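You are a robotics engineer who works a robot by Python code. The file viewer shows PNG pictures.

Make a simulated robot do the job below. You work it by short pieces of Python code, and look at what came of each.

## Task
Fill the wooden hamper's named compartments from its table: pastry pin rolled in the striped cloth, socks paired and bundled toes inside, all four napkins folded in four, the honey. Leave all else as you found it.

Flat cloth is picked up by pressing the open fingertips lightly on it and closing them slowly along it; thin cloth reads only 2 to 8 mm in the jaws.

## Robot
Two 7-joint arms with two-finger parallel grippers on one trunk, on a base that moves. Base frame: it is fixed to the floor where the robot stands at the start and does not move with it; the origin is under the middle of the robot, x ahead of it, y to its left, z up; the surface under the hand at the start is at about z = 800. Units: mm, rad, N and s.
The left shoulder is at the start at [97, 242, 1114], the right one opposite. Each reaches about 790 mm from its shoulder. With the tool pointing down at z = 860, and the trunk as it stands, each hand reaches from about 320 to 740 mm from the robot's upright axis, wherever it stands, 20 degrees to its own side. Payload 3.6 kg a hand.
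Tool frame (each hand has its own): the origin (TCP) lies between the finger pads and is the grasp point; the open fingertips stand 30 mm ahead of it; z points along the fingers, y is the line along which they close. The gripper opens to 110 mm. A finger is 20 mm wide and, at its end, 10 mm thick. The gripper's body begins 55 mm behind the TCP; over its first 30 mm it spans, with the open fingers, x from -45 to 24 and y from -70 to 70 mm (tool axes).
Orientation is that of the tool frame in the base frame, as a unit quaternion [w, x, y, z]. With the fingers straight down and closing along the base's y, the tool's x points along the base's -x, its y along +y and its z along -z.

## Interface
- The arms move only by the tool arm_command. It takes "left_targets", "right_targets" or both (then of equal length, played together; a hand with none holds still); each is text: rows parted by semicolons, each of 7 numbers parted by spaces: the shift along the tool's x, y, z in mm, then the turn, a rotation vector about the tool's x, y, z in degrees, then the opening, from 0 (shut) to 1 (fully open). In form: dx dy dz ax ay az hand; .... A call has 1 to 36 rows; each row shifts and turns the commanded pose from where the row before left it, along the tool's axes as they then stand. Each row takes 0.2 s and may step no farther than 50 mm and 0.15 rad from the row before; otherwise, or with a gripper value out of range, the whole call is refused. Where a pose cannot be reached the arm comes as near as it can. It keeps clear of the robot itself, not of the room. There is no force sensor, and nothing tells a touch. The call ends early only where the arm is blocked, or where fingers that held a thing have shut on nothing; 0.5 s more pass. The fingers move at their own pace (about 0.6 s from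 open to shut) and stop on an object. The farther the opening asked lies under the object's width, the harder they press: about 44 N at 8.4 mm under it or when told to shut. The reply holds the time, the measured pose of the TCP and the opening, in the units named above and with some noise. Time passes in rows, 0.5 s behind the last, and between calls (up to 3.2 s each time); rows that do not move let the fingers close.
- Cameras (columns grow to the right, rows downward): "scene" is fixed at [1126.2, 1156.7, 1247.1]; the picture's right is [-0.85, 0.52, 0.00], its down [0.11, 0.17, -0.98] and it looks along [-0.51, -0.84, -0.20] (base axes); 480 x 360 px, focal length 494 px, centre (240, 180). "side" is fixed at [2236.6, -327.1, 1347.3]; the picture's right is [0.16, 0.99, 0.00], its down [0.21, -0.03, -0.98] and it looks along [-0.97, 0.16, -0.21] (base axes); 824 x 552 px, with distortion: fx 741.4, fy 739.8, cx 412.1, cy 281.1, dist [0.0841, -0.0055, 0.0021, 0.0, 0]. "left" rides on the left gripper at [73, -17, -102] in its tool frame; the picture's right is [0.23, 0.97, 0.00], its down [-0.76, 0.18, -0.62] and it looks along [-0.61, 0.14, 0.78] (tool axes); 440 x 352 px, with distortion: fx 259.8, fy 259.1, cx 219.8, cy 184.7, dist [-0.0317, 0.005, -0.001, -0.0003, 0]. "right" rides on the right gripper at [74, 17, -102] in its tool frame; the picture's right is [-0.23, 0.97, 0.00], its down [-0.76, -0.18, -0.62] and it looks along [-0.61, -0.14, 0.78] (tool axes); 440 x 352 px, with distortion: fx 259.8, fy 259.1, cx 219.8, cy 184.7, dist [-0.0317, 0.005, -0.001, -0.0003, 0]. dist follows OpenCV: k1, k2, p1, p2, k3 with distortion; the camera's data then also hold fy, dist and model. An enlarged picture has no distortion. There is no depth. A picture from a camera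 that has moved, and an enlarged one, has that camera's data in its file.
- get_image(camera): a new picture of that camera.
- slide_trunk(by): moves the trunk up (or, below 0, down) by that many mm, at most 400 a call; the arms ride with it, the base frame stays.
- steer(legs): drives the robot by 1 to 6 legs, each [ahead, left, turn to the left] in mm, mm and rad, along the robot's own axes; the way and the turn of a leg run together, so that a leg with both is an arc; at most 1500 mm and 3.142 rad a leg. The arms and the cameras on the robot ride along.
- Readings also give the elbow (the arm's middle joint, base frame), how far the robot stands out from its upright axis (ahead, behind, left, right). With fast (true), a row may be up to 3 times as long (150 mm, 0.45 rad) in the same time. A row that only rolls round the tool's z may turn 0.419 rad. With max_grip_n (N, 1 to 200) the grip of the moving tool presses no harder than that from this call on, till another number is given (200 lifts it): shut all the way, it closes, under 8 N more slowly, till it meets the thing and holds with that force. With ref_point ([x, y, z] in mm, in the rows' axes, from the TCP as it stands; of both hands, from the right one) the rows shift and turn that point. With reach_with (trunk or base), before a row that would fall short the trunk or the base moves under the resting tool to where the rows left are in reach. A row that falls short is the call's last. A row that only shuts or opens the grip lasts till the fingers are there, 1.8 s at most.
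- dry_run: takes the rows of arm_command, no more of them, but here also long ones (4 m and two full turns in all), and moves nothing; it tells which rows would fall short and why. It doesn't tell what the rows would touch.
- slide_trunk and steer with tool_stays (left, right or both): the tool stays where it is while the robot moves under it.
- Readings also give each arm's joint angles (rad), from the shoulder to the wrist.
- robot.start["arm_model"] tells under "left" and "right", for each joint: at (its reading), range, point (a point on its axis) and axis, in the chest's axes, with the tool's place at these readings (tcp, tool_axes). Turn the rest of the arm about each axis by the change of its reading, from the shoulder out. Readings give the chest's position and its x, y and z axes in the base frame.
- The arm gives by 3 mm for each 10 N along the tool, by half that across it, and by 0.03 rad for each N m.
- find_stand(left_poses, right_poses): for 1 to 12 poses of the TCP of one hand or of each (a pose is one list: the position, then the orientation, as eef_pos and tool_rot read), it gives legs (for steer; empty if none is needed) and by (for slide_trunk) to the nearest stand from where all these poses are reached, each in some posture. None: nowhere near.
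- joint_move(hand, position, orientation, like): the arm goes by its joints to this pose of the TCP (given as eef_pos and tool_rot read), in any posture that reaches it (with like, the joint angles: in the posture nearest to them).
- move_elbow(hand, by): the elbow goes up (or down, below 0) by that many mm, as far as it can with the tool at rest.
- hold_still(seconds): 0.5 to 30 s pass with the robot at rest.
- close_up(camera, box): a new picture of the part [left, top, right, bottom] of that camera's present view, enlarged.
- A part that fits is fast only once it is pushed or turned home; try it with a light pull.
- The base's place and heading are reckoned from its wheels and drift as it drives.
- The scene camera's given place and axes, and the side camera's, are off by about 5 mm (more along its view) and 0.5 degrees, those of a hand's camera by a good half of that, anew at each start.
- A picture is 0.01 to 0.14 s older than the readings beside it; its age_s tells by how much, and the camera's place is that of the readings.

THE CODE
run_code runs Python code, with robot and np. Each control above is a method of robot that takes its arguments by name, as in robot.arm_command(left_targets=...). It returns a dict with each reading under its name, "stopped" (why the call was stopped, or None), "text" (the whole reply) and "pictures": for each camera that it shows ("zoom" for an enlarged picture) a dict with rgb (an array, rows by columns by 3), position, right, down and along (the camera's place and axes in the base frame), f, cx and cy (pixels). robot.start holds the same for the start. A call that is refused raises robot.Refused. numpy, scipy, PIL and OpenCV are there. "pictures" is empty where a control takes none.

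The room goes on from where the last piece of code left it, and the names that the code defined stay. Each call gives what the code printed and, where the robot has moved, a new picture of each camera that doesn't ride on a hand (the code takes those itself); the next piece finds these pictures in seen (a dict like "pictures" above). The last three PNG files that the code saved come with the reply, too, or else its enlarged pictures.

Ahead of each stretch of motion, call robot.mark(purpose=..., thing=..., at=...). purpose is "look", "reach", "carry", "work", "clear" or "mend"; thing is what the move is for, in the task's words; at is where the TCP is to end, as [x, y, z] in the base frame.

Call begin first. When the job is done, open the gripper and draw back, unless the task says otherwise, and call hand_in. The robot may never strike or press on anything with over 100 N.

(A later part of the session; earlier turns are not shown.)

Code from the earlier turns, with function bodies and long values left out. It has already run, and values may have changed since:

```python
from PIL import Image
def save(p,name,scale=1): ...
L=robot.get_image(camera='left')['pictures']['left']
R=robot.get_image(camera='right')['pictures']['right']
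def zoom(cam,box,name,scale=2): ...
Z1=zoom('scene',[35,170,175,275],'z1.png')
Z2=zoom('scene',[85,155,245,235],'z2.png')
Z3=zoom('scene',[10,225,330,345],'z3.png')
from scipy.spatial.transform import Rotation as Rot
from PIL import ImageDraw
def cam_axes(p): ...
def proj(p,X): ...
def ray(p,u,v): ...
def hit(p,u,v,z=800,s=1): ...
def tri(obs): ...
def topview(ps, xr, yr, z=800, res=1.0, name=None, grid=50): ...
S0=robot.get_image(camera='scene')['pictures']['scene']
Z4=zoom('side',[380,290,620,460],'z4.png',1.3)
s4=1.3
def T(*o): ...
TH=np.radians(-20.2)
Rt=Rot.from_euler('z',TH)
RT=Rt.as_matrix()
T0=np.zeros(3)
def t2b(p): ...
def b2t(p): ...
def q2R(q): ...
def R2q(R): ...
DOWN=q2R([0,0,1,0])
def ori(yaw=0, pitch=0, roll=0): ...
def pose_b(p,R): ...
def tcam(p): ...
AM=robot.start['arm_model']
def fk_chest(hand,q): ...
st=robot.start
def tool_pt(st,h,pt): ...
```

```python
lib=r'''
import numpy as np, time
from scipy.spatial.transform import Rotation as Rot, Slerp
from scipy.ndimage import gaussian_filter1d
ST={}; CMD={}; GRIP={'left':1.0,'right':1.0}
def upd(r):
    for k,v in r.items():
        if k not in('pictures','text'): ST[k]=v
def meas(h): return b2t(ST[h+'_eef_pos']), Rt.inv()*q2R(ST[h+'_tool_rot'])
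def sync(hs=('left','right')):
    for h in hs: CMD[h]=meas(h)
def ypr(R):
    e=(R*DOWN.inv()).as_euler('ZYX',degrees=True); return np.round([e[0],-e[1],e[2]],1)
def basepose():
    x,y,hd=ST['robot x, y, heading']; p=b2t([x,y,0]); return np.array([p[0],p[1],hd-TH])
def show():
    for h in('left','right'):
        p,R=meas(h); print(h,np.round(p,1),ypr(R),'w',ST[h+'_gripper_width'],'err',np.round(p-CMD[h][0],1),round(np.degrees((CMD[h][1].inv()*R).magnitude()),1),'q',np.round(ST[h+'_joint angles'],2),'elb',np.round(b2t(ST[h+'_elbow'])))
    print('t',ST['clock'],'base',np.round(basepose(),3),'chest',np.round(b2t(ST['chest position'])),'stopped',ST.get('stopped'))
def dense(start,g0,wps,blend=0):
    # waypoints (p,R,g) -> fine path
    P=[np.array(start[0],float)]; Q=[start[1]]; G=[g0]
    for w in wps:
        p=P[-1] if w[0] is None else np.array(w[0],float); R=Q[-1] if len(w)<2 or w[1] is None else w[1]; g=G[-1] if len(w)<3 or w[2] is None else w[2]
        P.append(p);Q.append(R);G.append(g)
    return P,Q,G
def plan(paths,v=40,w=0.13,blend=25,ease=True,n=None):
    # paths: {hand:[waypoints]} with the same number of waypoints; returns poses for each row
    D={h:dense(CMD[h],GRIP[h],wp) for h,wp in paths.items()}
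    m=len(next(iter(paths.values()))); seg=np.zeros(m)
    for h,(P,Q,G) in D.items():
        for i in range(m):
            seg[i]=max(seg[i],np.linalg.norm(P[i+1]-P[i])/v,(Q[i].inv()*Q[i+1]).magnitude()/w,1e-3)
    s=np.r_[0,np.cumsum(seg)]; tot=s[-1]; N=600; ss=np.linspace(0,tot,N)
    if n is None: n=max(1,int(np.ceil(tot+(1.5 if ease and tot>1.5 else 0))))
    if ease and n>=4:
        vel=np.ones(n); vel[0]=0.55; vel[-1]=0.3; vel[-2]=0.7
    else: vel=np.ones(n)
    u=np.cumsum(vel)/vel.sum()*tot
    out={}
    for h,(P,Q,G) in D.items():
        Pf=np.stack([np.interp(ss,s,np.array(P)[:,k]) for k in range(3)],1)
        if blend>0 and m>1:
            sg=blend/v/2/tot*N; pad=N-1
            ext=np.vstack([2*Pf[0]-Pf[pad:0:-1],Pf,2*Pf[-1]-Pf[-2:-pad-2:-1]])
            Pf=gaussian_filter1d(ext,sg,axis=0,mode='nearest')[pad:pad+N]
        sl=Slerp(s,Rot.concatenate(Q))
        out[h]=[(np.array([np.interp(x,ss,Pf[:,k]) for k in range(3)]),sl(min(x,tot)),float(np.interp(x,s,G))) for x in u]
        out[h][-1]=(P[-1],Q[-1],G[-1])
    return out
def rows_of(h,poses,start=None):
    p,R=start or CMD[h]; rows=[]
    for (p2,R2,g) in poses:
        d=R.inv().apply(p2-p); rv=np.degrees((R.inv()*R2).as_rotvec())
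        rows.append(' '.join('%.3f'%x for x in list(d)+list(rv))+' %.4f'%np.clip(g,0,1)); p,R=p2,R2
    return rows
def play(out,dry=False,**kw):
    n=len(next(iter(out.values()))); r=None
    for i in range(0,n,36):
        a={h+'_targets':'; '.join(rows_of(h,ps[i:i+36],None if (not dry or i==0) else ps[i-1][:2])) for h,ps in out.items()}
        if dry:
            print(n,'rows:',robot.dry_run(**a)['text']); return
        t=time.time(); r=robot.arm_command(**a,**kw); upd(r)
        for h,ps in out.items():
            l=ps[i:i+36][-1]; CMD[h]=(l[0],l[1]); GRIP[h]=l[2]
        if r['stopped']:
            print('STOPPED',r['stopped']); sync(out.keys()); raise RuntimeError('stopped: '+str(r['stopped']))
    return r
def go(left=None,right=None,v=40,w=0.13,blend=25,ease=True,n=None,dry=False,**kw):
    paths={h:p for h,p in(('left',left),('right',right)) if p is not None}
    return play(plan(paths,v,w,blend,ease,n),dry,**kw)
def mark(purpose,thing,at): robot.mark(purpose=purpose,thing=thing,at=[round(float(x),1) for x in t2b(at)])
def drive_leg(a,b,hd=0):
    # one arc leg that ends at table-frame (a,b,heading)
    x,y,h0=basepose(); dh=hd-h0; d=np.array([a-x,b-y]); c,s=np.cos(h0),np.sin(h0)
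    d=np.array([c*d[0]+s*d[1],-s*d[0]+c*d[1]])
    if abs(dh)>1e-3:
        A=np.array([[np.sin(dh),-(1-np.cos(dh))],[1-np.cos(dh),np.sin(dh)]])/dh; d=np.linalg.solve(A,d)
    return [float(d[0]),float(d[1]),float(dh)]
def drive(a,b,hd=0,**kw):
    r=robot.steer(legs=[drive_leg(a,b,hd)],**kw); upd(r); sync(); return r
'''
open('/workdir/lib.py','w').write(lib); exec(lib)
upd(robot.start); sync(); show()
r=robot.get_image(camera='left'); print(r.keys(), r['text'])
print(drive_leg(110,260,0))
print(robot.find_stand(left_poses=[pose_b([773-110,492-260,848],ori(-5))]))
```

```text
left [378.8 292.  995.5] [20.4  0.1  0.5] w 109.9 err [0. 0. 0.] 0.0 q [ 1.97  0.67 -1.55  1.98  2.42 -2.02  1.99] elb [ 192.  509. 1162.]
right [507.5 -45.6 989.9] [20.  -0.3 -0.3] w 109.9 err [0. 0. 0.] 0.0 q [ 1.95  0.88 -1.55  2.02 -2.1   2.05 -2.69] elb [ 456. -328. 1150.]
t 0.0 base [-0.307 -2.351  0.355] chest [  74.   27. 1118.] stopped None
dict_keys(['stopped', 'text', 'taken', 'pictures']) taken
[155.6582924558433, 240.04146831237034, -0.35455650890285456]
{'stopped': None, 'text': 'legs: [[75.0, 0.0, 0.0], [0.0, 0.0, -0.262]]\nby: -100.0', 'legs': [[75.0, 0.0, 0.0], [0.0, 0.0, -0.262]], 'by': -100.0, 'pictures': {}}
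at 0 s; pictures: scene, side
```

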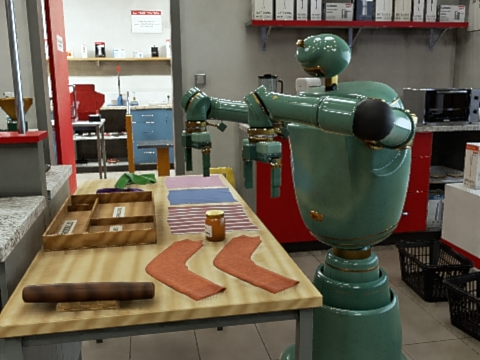

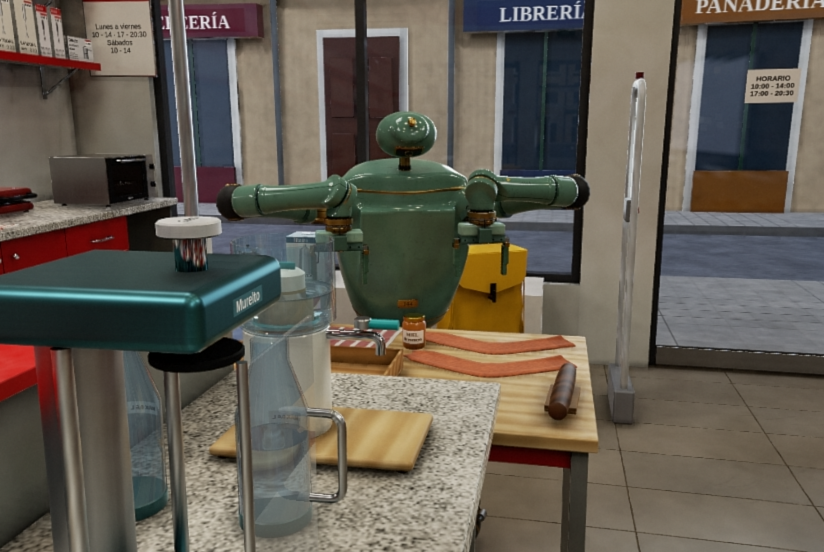

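```python
def dry_rel(h,wps):
    # waypoints in the robot's own frame (x,y,z,yaw,pitch,roll)
    x,y,hd=ST['robot x, y, heading']; Rb=Rot.from_euler('z',hd); poses=[]
    for w in wps:
        pb=Rb.apply(w[:3])+[x,y,0]; poses.append((b2t(pb),Rt.inv()*Rb*ori(*w[3:]),1.0))
    t=robot.dry_run(**{h+'_targets':'; '.join(rows_of(h,poses))})['text']
    return t.replace('with reach_with the robot looks for a place from which the rows are in reach','')
for h,sg in (('right',-1),('left',1)):
  for x in (370,480,620):
    for yaw in (-90,0,90):
        print(h,x,yaw,dry_rel(h,[[x,sg*110,900,yaw,0],[x,sg*110,830,yaw,0]])[:200])
```

```text
right 370 -90 every row is in reach
right 370 0 every row is in reach
right 370 90 right hand would fall short: row 1, 2 (row 1: joint 7 at its end (1 is at the shoulder); short by 75.0 mm and 0.716 rad; another posture of the arm reaches the last pose; )
right 480 -90 every row is in reach
right 480 0 every row is in reach
right 480 90 right hand would fall short: row 1, 2 (row 1: joint 7 at its end (1 is at the shoulder); short by 87.0 mm and 0.96 rad; another posture of the arm reaches the last pose; )
right 620 -90 every row is in reach
right 620 0 every row is in reach
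right 620 90 right hand would fall short: row 1, 2 (row 1: joint 7 at its end (1 is at the shoulder); short by 149.0 mm and 1.117 rad; another posture of the arm reaches the last pose; )
left 370 -90 every row is in reach
left 370 0 every row is in reach
left 370 90 left hand would fall short: row 1, 2 (row 1: joint 3, 7 at its end (1 is at the shoulder); short by 6.0 mm and 0.052 rad; another posture of the arm reaches the last pose; )
left 480 -90 every row is in reach
left 480 0 every row is in reach
left 480 90 every row is in reach
left 620 -90 every row is in reach
left 620 0 every row is in reach
left 620 90 every row is in reach
at 0 s; pictures: scene, side
```

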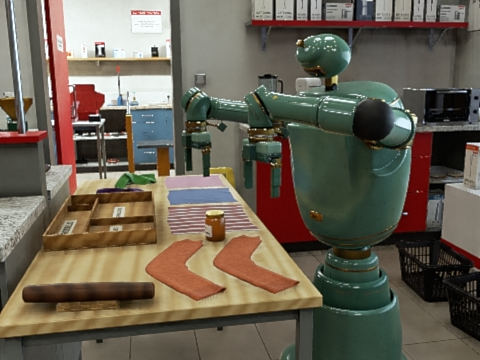

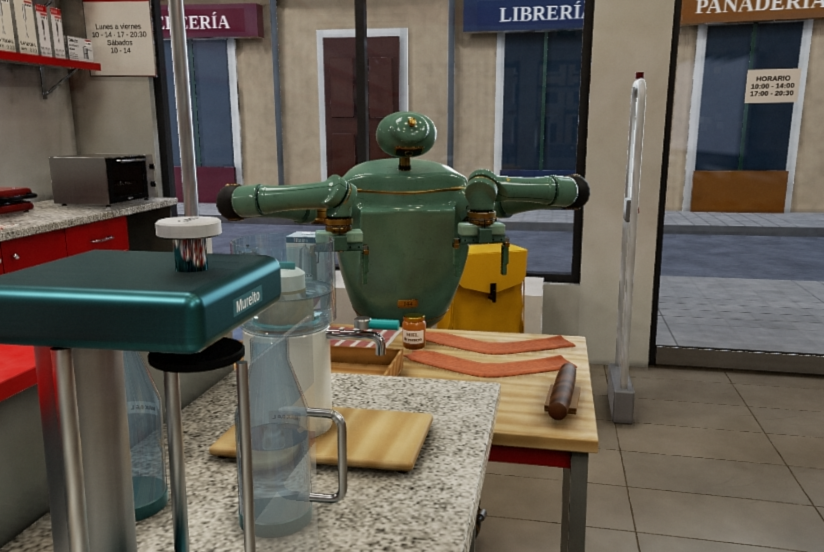

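```python
t=time.time()
mark('reach','pastry pin',[773,492,848])
drive(110,260,0); print('wall',time.time()-t); show()
PIC={}
def snap(h,name=None,sc=2):
    p=robot.get_image(camera=h)['pictures'][h]; p=tcam(p); p['tool']=meas(h) if h in('left','right') else None; p['hand']=h
    if name: save(p,name+'.png',sc); PIC[name]=p
    return p
La=snap('left','La'); Ra=snap('right','Ra')
t=time.time()
go(left=[([745,490,930],ori(-5),0.7)]); print('wall',time.time()-t); show()
Lb=snap('left','Lb')
```

```text
wall 1.120537519454956
left [566.4 403.3 995.3] [-0.4  0.1  0.5] w 109.9 err [0. 0. 0.] 0.0 q [ 1.97  0.67 -1.55  1.98  2.42 -2.02  1.99] elb [ 469.  673. 1162.]
right [566.2  42.  989.9] [-0.8 -0.3 -0.3] w 109.9 err [0. 0. 0.] 0.0 q [ 1.95  0.88 -1.55  2.02 -2.1   2.05 -2.69] elb [ 418. -203. 1150.]
t 3.0 base [ 1.12177e+02  2.62159e+02 -1.30000e-02] chest [ 187.  264. 1118.] stopped None
wall 0.9859435558319092
left [744.5 490.2 930.2] [-5. -0.  0.] w 75.9 err [-0.5  0.2  0.2] 0.0 q [ 1.73  0.53 -1.42  1.15  2.15 -2.03  1.22] elb [ 494.  635. 1100.]
right [566.2  41.7 989.9] [-0.8 -0.3 -0.3] w 109.9 err [ 0.  -0.3  0. ] 0.0 q [ 1.95  0.88 -1.55  2.02 -2.1   2.05 -2.69] elb [ 417. -203. 1150.]
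t 5.7 base [ 1.12023e+02  2.61996e+02 -1.30000e-02] chest [ 187.  264. 1118.] stopped None
at 6 s; pictures: scene, side, La.png, Ra.png, Lb.png
```

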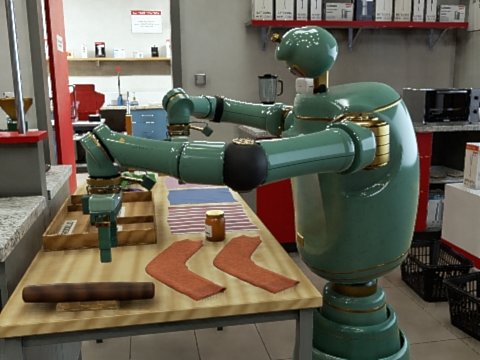

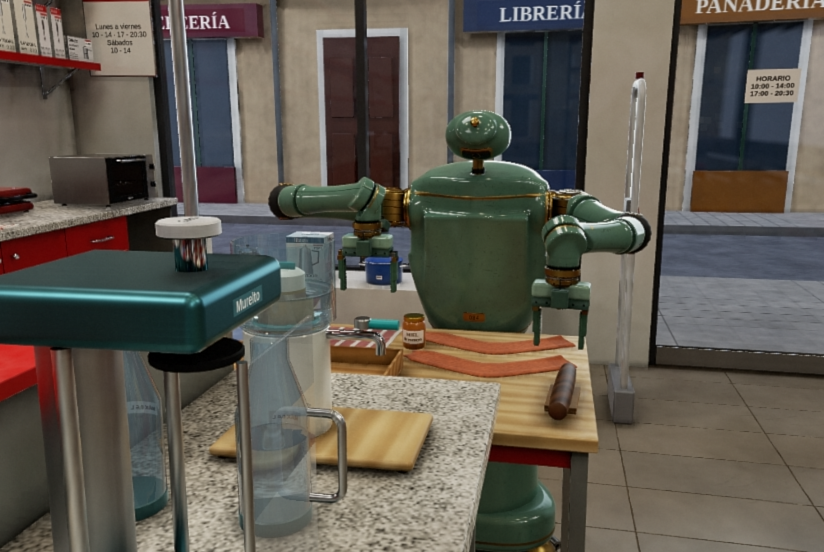

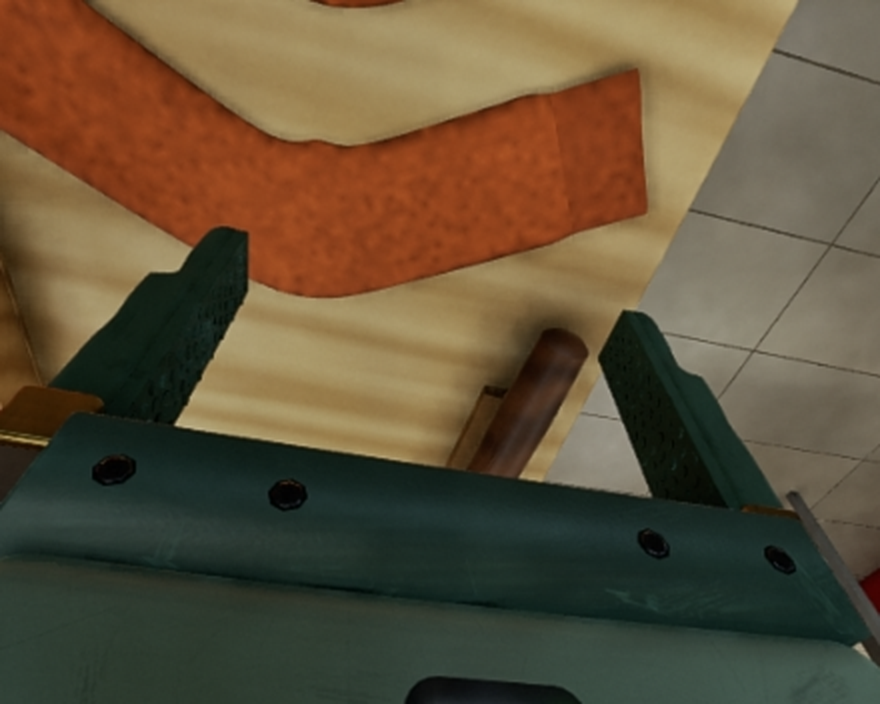

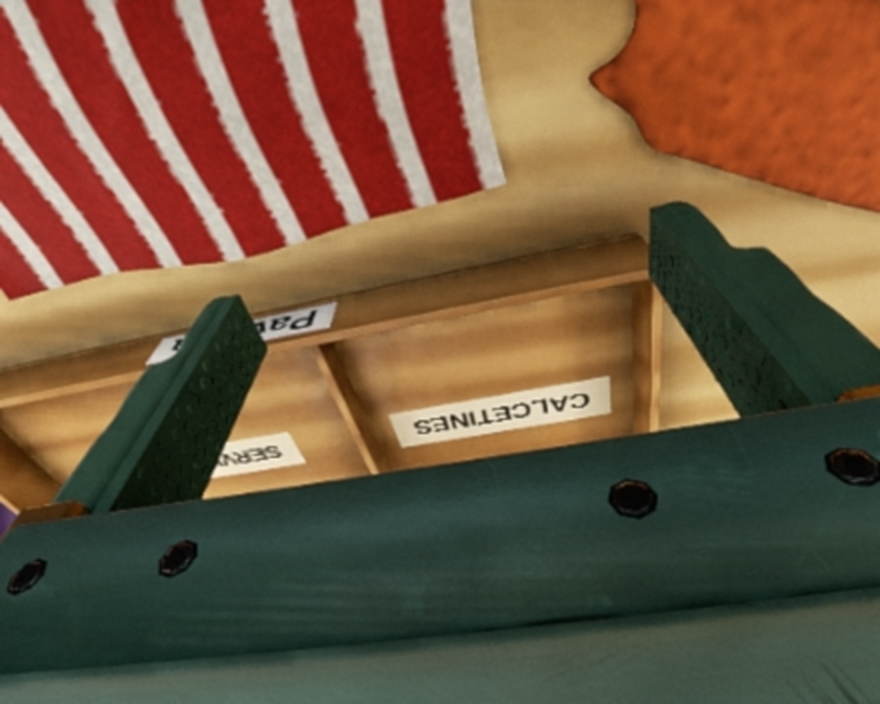

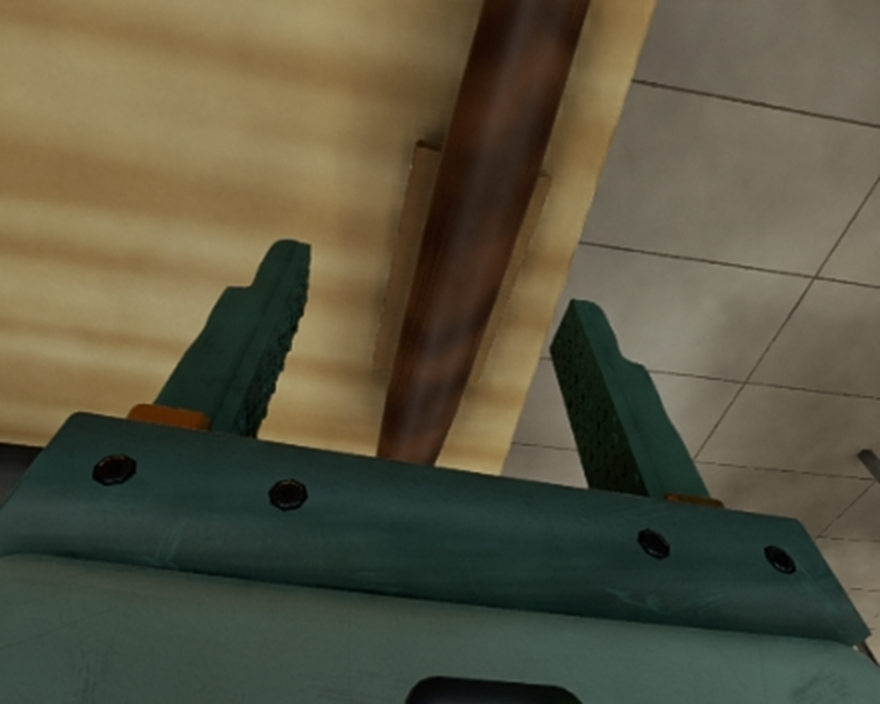

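```python
from scipy.optimize import least_squares
L0=tcam(L); L0['tool']=(b2t(st['left_eef_pos']),Rt.inv()*q2R(st['left_tool_rot'])); L0['hand']='left'
R0=tcam(R); R0['tool']=(b2t(st['right_eef_pos']),Rt.inv()*q2R(st['right_tool_rot'])); R0['hand']='right'
for nm,p in (('La',La),('Lb',Lb),('L0',L0),('Ra',Ra),('R0',R0)):
    tp,tR=p['tool']; print(nm,np.round(tR.inv().apply(p['position']-tp),1),np.round(tR.inv().apply(p['along']),3))
topview([Lb],(600,950),(400,600),z=826,res=0.4,name='t.png',grid=25)
topview([L0,La],(400,950),(100,600),z=803,res=0.6,name='t2.png',grid=50)
print(T((La,487/2,388/2),(Lb,417/2,142/2)))
for u,v in ((733,273),(690,367),(560,426),(822,285)): print(hit(L0,u,v,803,2).round(1))
for u,v in ((638,69),(648,213)): print(hit(La,u,v,803,2).round(1))
print(T((L0,560/2,426/2),(La,638/2,69/2)))
print(T((R0,603/2,309/2),(Ra,505/2,184/2)), T((R0,80/2,248/2),(Ra,10/2,300/2)))
```

```text
La [  73.7  -17.3 -102.8] [-0.605  0.141  0.784]
Lb [  74.3  -17.6 -102.6] [-0.606  0.142  0.783]
L0 [  73.9  -17.  -102.8] [-0.606  0.142  0.783]
Ra [  74.6   17.7 -102. ] [-0.606 -0.143  0.783]
R0 [  74.8   17.8 -101.8] [-0.607 -0.14   0.782]
(array([729.7, 478. , 805. ]), [array([ 0.2, -0.1]), array([-0.4,  0.2])])
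[341.7 495.9 803. ]
[408.6 534.6 803. ]
[506.8 495.  803. ]
[314.  553.3 803. ]
[511.5 494.5 803. ]
[579.8 533.9 803. ]
(array([510.9, 497.9, 797.7]), [array([-1. , -0.1]), array([ 1.6, -0.7])])
(array([594.4,  70.9, 803.9]), [array([ 0.1, -0.1]), array([-0.1,  0.2])]) (array([ 590.3, -254.5,  805.2]), [array([ 0.2, -0.4]), array([-0.1,  0.4])])
at 6 s; pictures: t.png, t2.png
```

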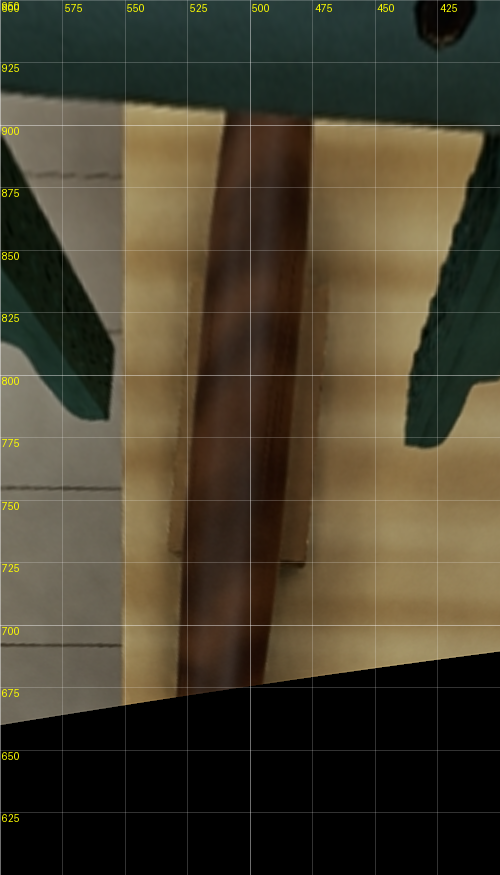

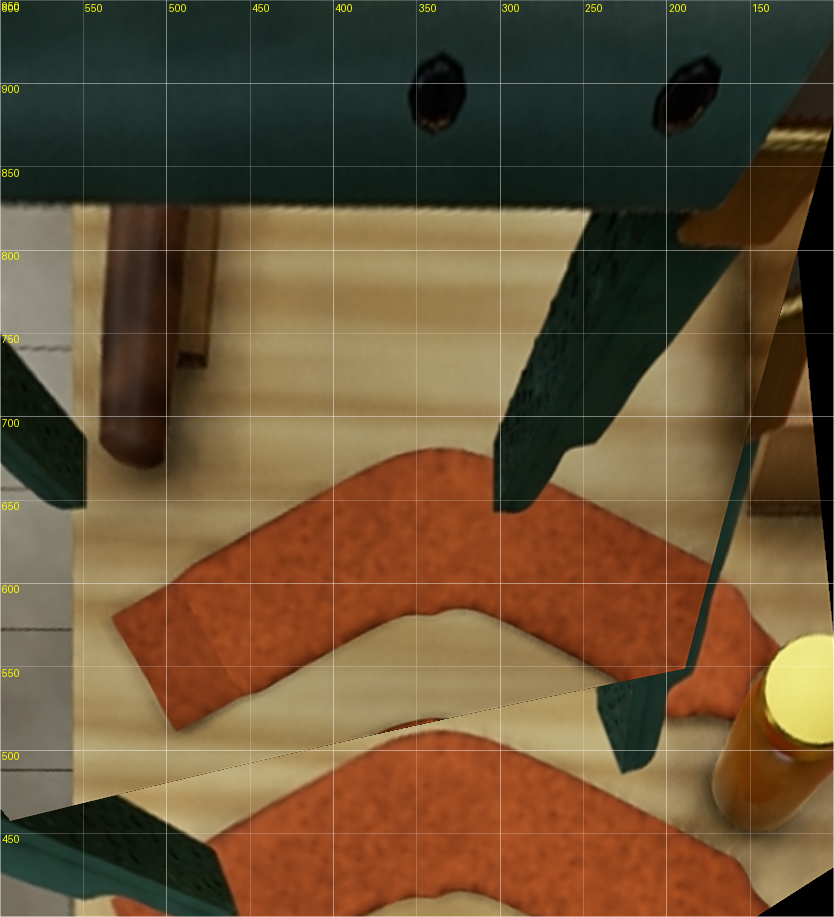

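```python
CORR={'left':np.zeros(6),'right':np.zeros(6)}
def fix(p,c=None):
    if p.get('tool') is None: return p
    c=CORR[p['hand']] if c is None else c
    q=dict(p); raw=p.get('raw') or {k:p[k] for k in('position','right','down','along')}; q['raw']=raw
    tp,tR=p['tool']; q['position']=raw['position']+tR.apply(c[:3]); dR=Rot.from_rotvec(tR.apply(np.radians(c[3:])))
    for k in('right','down','along'): q[k]=dR.apply(raw[k])
    return q
FO={'left':[(La,[9.5,-55,30],248,232),(La,[-9.5,-55,30],248,292),(La,[9.5,55,30],625,311),(La,[-9.5,55,30],599,357),(Lb,[9.5,-38,30],311,245),(Lb,[9.5,38,30],572,300),(Lb,[-9.5,38,30],551,347)],
    'right':[(Ra,[9.5,-55,30],238,295),(Ra,[-9.5,-55,30],267,343),(Ra,[9.5,55,30],650,208),(Ra,[-9.5,55,30],650,274)]}
for h in FO:
    def res(c):
        r=[]
        for p,X,u,v in FO[h]: r+=list((proj(fix(p,c),p['tool'][0]+p['tool'][1].apply(X))-[u/2,v/2])/1.0)
        return np.r_[r,c[:3]/3,c[3:]/0.3]
    s=least_squares(res,np.zeros(6)); CORR[h]=s.x; print(h,s.x.round(2),s.fun.round(1))
L0,R0,La,Lb,Ra=[fix(p) for p in (L0,R0,La,Lb,Ra)]
print(T((La,487/2,388/2),(Lb,417/2,142/2)))
print(T((L0,560/2,426/2),(La,638/2,69/2)))
print(T((R0,603/2,309/2),(Ra,505/2,184/2)), T((R0,80/2,248/2),(Ra,10/2,300/2)))
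print('pin near end',hit(La,563,345,826,2))
print('rest',hit(Lb,417,143,812,2),hit(Lb,552,176,812,2),hit(Lb,374,367,812,2))
print('pin edges',[hit(Lb,u,v,826,2).round(1) for u,v in ((483,2),(590,2),(378,455),(437,463))])
print('table left edge',hit(Lb,655,2,800,2),hit(Lb,503,472,800,2),hit(La,795,2,800,2))
def snap(h,name=None,sc=2):
    p=robot.get_image(camera=h)['pictures'][h]; p=tcam(p); p['tool']=meas(h) if h in('left','right') else None; p['hand']=h; p=fix(p)
    if name: save(p,name+'.png',sc); PIC[name]=p
    return p
```

```text
left [ 3.12 -0.41  0.32 -0.08  0.03  0.15] [ 0.  -0.5 -0.1 -0.4  0.1 -1.   0.1  0.6  0.4  0.2  0.1 -0.4 -0.7  1.4
  1.  -0.1  0.1 -0.3  0.1  0.5]
right [-6.75 -2.02  7.28  0.16 -0.11 -0.22] [ 0.6 -1.1  0.6  2.  -0.3 -0.6 -0.9 -0.1 -2.2 -0.7  2.4  0.5 -0.4 -0.7]
(array([726.7, 477.8, 804.4]), [array([ 0.4, -0.2]), array([-0.8,  0.3])])
(array([508.4, 497.4, 796.9]), [array([-0.5, -0.1]), array([ 0.8, -0.3])])
(array([598.7,  68.4, 803. ]), [array([-0.2,  0.3]), array([ 0.1, -0.4])]) (array([ 596.4, -250.8,  804.1]), [array([-0., -0.]), array([0., 0.])])
pin near end [663.78371339 508.62588421 826.        ]
rest [724.68496182 478.46146912 812.        ] [729.85694477 536.07713044 812.        ] [842.62625267 468.52111056 812.        ]
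pin edges [array([673.8, 494.9, 826. ]), array([668.6, 529.6, 826. ]), array([896.9, 475.5, 826. ]), array([899.1, 510.7, 826. ])]
table left edge [665.36434027 559.90331911 800.        ] [931.38998691 560.42316771 800.        ] [464.87138643 556.98358444 800.        ]
at 6 s; pictures: none, as the robot has not moved
```

```python
path=[([780,502,885],ori(-4.8),0.62),([783,503,847],ori(-4.8),0.62)]
go(left=path,dry=True)
go(left=path,v=30); show()
Lc=snap('left','Lc')
Z=zoom('scene',[15,235,175,335],'z1.png'); Z=zoom('side',[500,320,620,440],'z2.png',1)
```

```text
4 rows: every row is in reach
left [782.  502.3 847.4] [-4.9 -0.2  0.1] w 68.0 err [-1.  -0.7  0.4] 0.3 q [ 1.59  0.36 -1.38  0.76  1.94 -1.84  0.89] elb [ 506.  587. 1059.]
right [566.2  41.7 989.9] [-0.8 -0.3 -0.3] w 109.9 err [ 0.  -0.3  0. ] 0.0 q [ 1.95  0.88 -1.55  2.02 -2.1   2.05 -2.69] elb [ 417. -203. 1150.]
t 7.1 base [ 1.12023e+02  2.61996e+02 -1.30000e-02] chest [ 187.  264. 1118.] stopped None
at 7 s; pictures: scene, side, Lc.png, z1.png, z2.png
```

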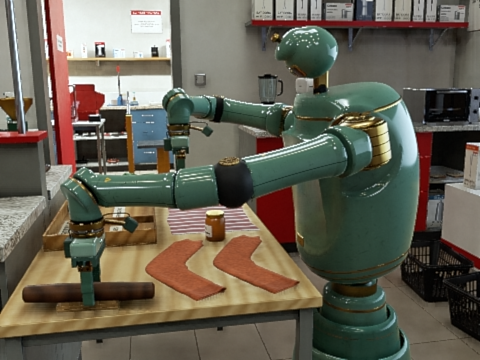

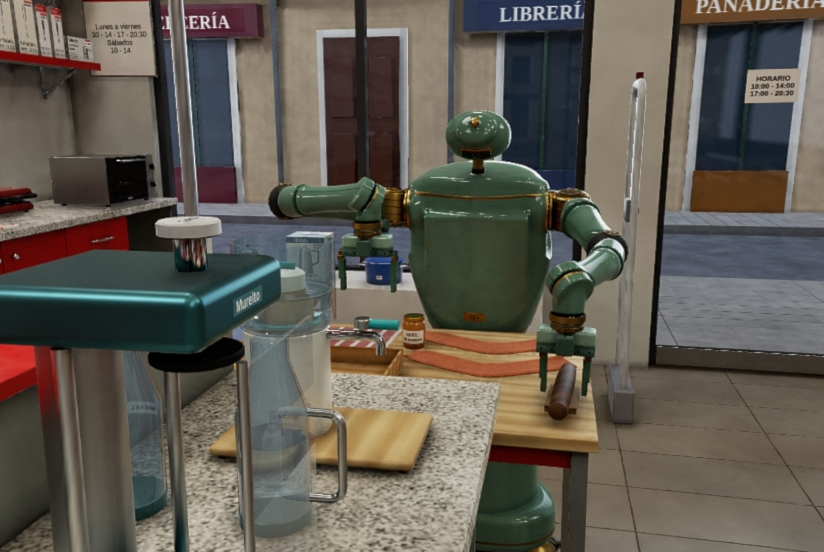

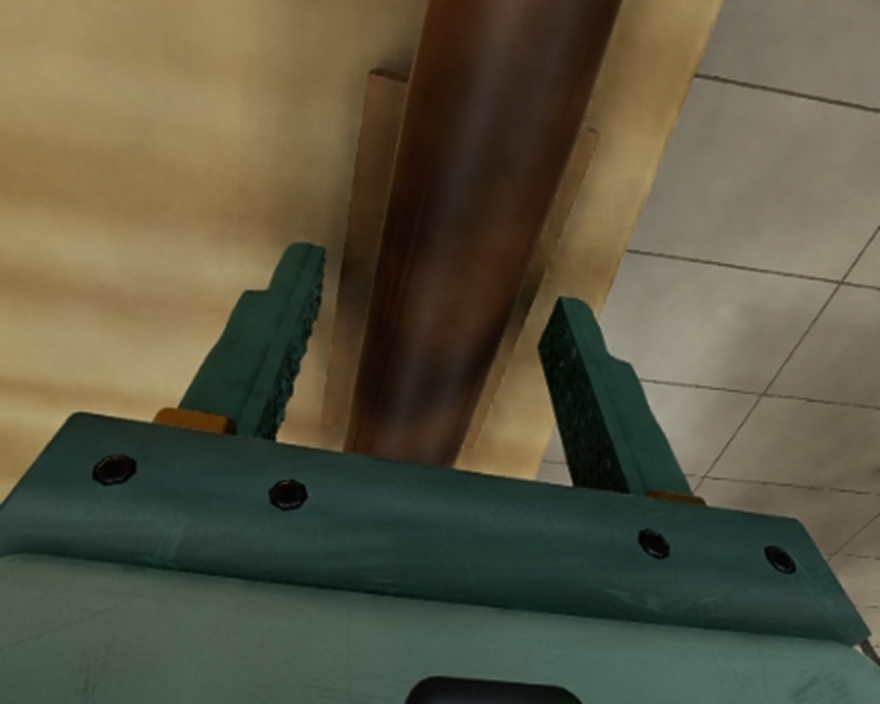

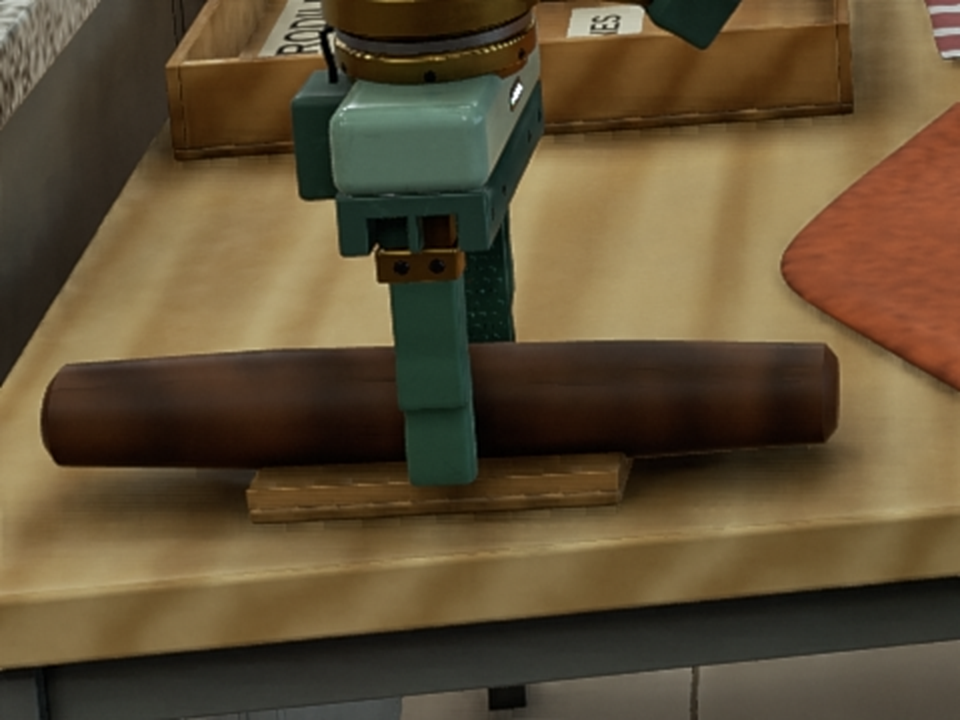

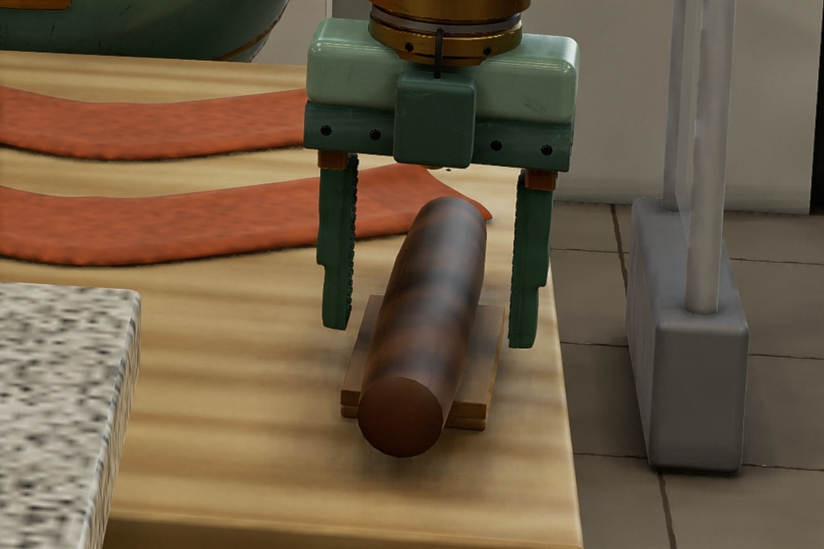

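```python
def hold(n=1,**g):
    return play({h:[(CMD[h][0],CMD[h][1],v)]*n for h,v in g.items()})
play({'left':[(np.array([783,502.5,845.]),ori(-4.8),0.5),(np.array([783,502.5,844.5]),ori(-4.8),0.38),(np.array([783,502.5,844.5]),ori(-4.8),0.2),(np.array([783,502.5,844.5]),ori(-4.8),0.2)]})
show()
mark('carry','pastry pin',[430,-91,842])
go(left=[([778,500,885],ori(-6)),([620,400,960],ori(-90))],v=40,w=0.14); show()
Ld=snap('left','Ld')
```

```text
left [782.  502.7 845.7] [-4.9 -0.2 -0. ] w 37.0 err [-1.   0.2  1.2] 0.2 q [ 1.59  0.37 -1.38  0.76  1.94 -1.84  0.89] elb [ 507.  587. 1058.]
right [566.   41.6 989.9] [-0.8 -0.3 -0.3] w 109.9 err [-0.2 -0.4  0. ] 0.0 q [ 1.95  0.88 -1.55  2.02 -2.1   2.05 -2.69] elb [ 417. -203. 1150.]
t 8.4 base [ 1.12023e+02  2.61996e+02 -1.30000e-02] chest [ 187.  264. 1118.] stopped None
left [619.6 399.5 960. ] [-89.9  -0.2   0.1] w 37.0 err [-0.4 -0.5 -0. ] 0.2 q [ 1.68  0.58 -1.32  1.77  2.32 -2.23  0.41] elb [ 485.  649. 1092.]
right [566.2  41.7 989.9] [-0.8 -0.3 -0.3] w 109.9 err [ 0.  -0.3  0. ] 0.0 q [ 1.95  0.88 -1.55  2.02 -2.1   2.05 -2.69] elb [ 417. -203. 1150.]
t 11.3 base [ 1.12023e+02  2.61996e+02 -1.30000e-02] chest [ 187.  264. 1118.] stopped None
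at 11 s; pictures: scene, side, Ld.png
```

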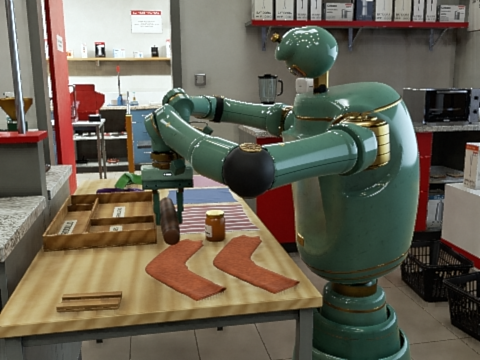

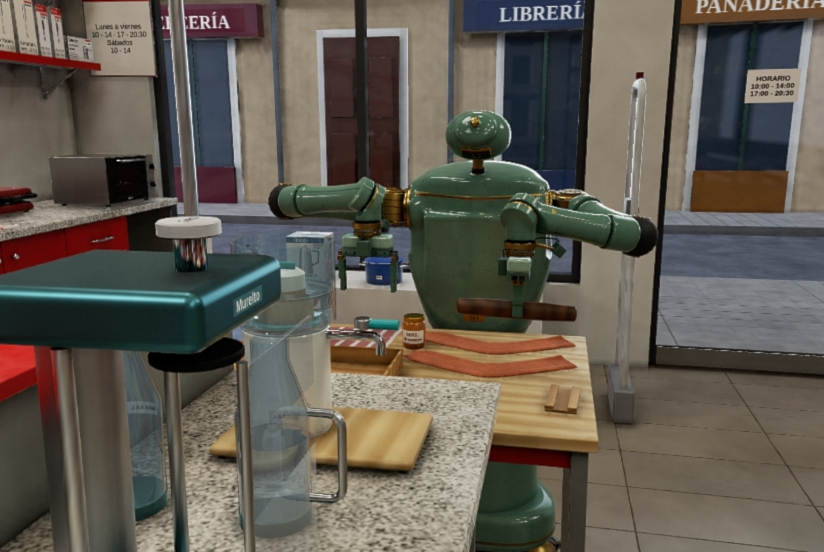

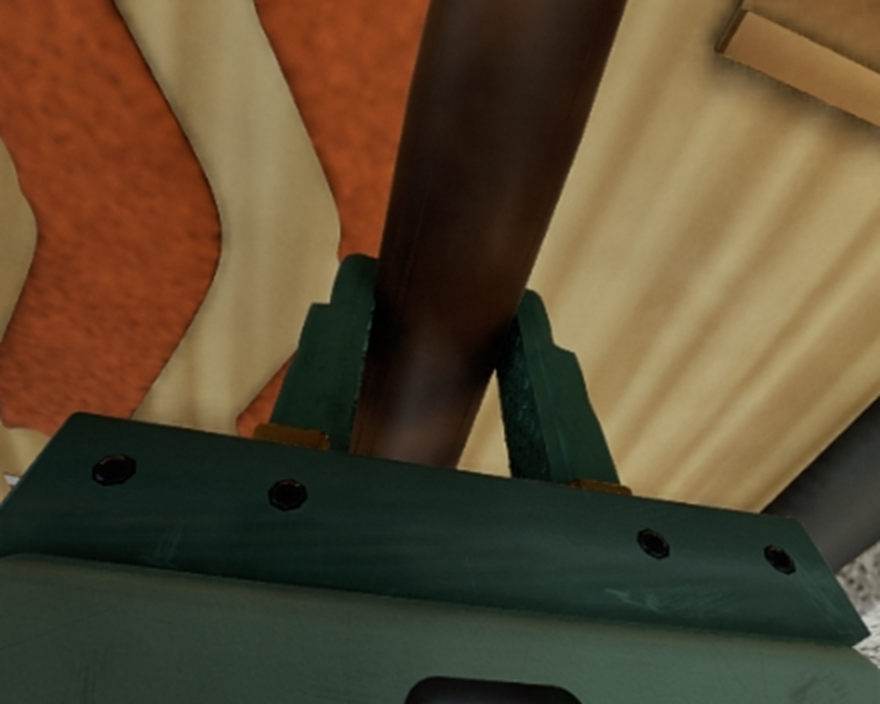

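```python
drive(-40,-91,0); show()
Le=snap('left','Le'); Re=snap('right','Re')
topview([Re,Le],(250,750),(-550,250),z=801,res=0.7,name='t.png',grid=50)
```

```text
left [466.1  51.9 960.9] [-89.1  -0.2  -0. ] w 37.0 err [0. 0. 0.] 0.0 q [ 1.69  0.58 -1.32  1.77  2.32 -2.23  0.41] elb [ 330.  300. 1093.]
right [ 417.4 -306.7  989.9] [-0.1 -0.3 -0.3] w 109.9 err [0. 0. 0.] 0.0 q [ 1.95  0.88 -1.55  2.02 -2.1   2.05 -2.69] elb [ 272. -553. 1150.]
t 14.4 base [-4.6566e+01 -8.9483e+01 -1.0000e-03] chest [  35.  -89. 1118.] stopped None
at 14 s; pictures: scene, side, Le.png, Re.png, t.png
```

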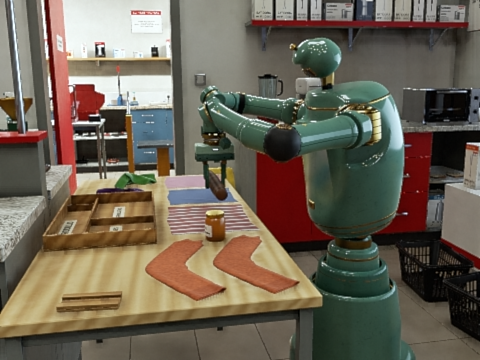

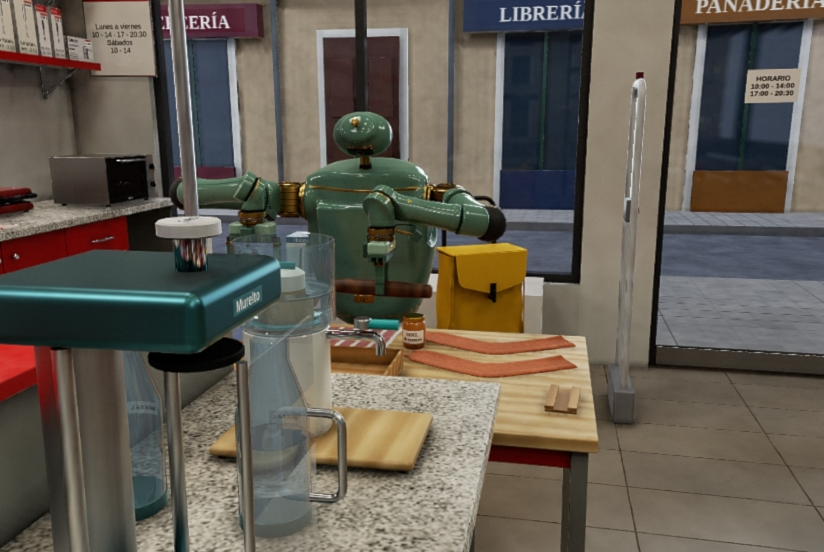

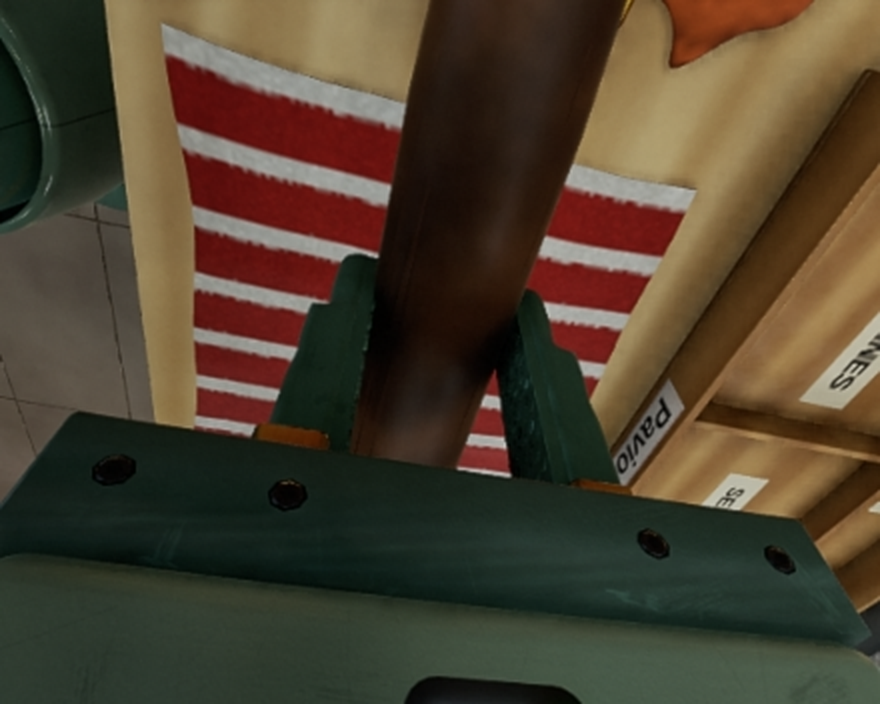

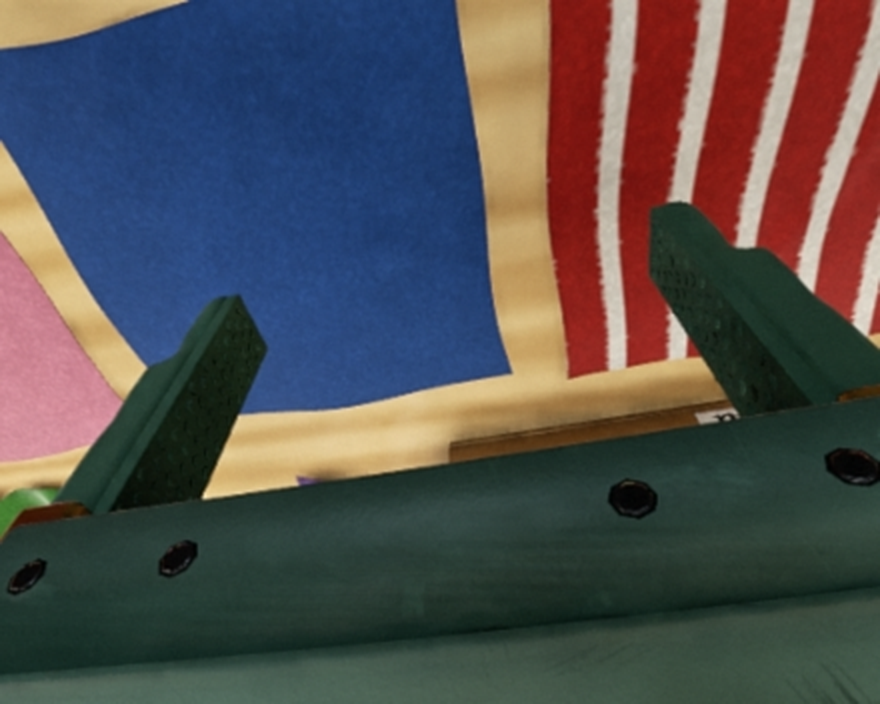

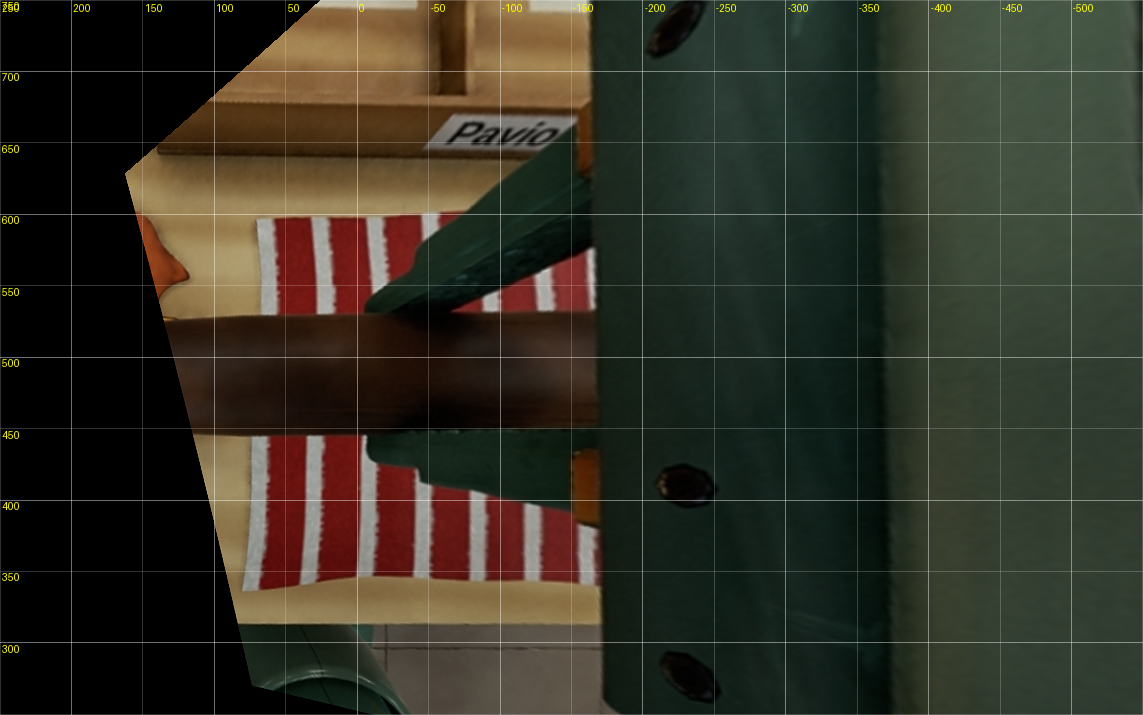

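```python
topview([Re],(250,750),(-650,0),z=801,res=0.7,name='t.png',grid=50)
print([hit(Le,u,v,801,2).round(1) for u,v in ((163,23),(696,190),(196,420))])
print([hit(Re,u,v,801,2).round(1) for u,v in ((568,378),(550,2),(547,190),(512,373),(450,461),(450,443))])
Z=zoom('side',[325,230,445,330],'z2.png',1)
Z=zoom('scene',[160,130,280,230],'z1.png',2)
```

```text
[array([337.3,  81. , 801. ]), array([596.3,  70.9, 801. ]), array([ 341.8, -159.9,  801. ])]
[array([ 596.4, -256.9,  801. ]), array([ 373.7, -247.6,  801. ]), array([ 459.2, -257.9,  801. ]), array([ 583.2, -294.9,  801. ]), array([ 663.7, -356.8,  801. ]), array([ 643.1, -352.4,  801. ])]
at 14 s; pictures: t.png, z2.png, z1.png
```

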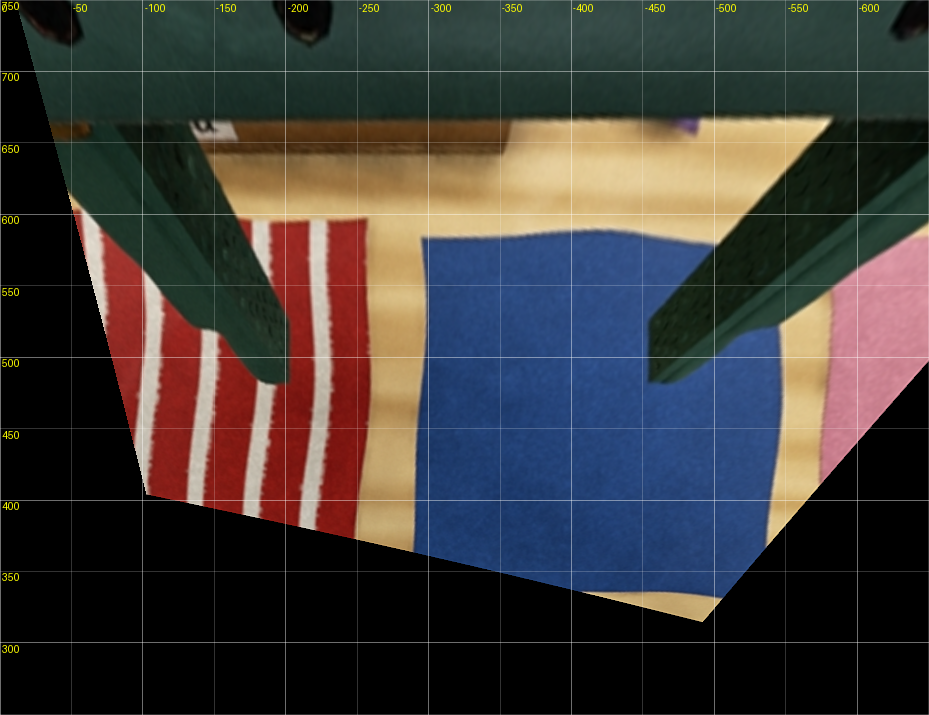

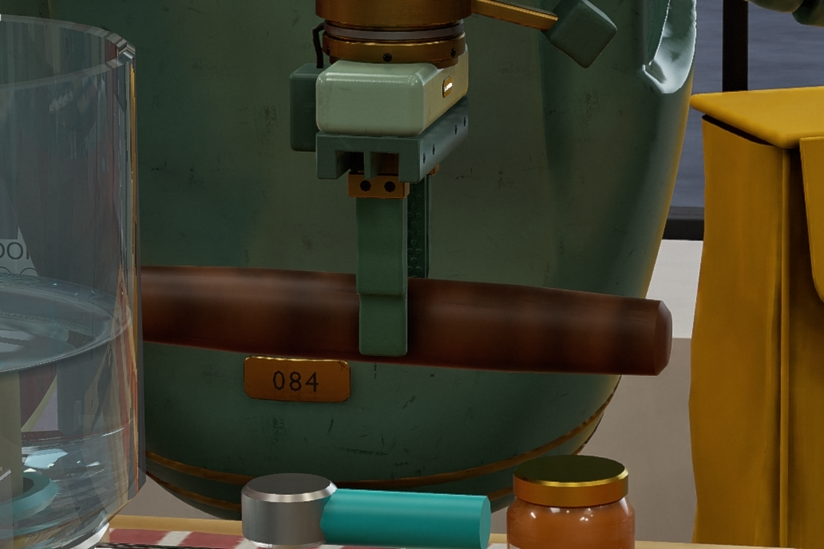

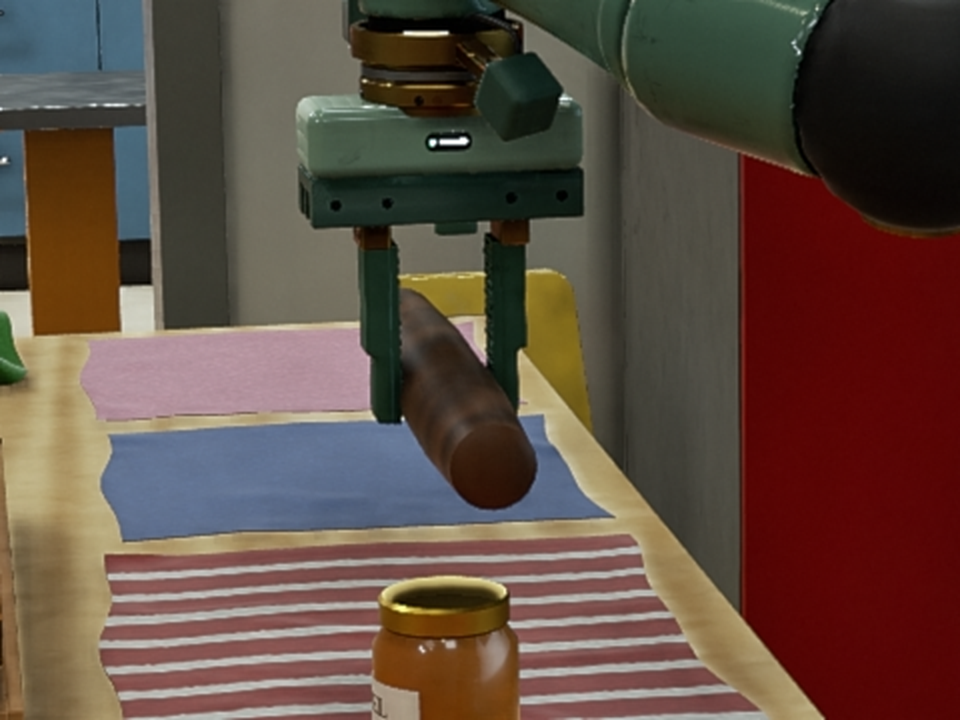

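```python
mark('carry','pastry pin',[458,-90,841])
pl=[([460,-65,925],ori(-89.3)),([458,-90,870],ori(-89.3)),([458,-90,845],ori(-89.3))]
pr=[([390,-300,965],ori(-45),0.7),([370,-295,945],ori(-80),0.4),([365,-295,940],ori(-90),0.35)]
go(left=pl,right=pr,dry=True)
go(left=pl,right=pr,v=30); show()
Lf=snap('left','Lf'); Rf=snap('right','Rf')
Z=zoom('scene',[150,165,270,255],'z1.png',2)
```

```text
14 rows: every row is in reach
left [458.1 -89.8 844.8] [-89.2   0.1  -0.1] w 37.0 err [ 0.1  0.2 -0.2] 0.2 q [ 1.46  0.18 -1.39  1.51  1.93 -2.04  0.42] elb [ 352.  180. 1018.]
right [ 364.9 -294.9  940.2] [-89.9   0.3  -0. ] w 38.9 err [-0.1  0.1  0.2] 0.3 q [ 1.65  0.93 -1.34  2.25 -2.3   2.13 -0.99] elb [ 264. -562. 1090.]
t 18.3 base [-4.6447e+01 -8.9226e+01 -1.0000e-03] chest [  36.  -89. 1117.] stopped None
at 18 s; pictures: scene, side, Lf.png, Rf.png, z1.png
```

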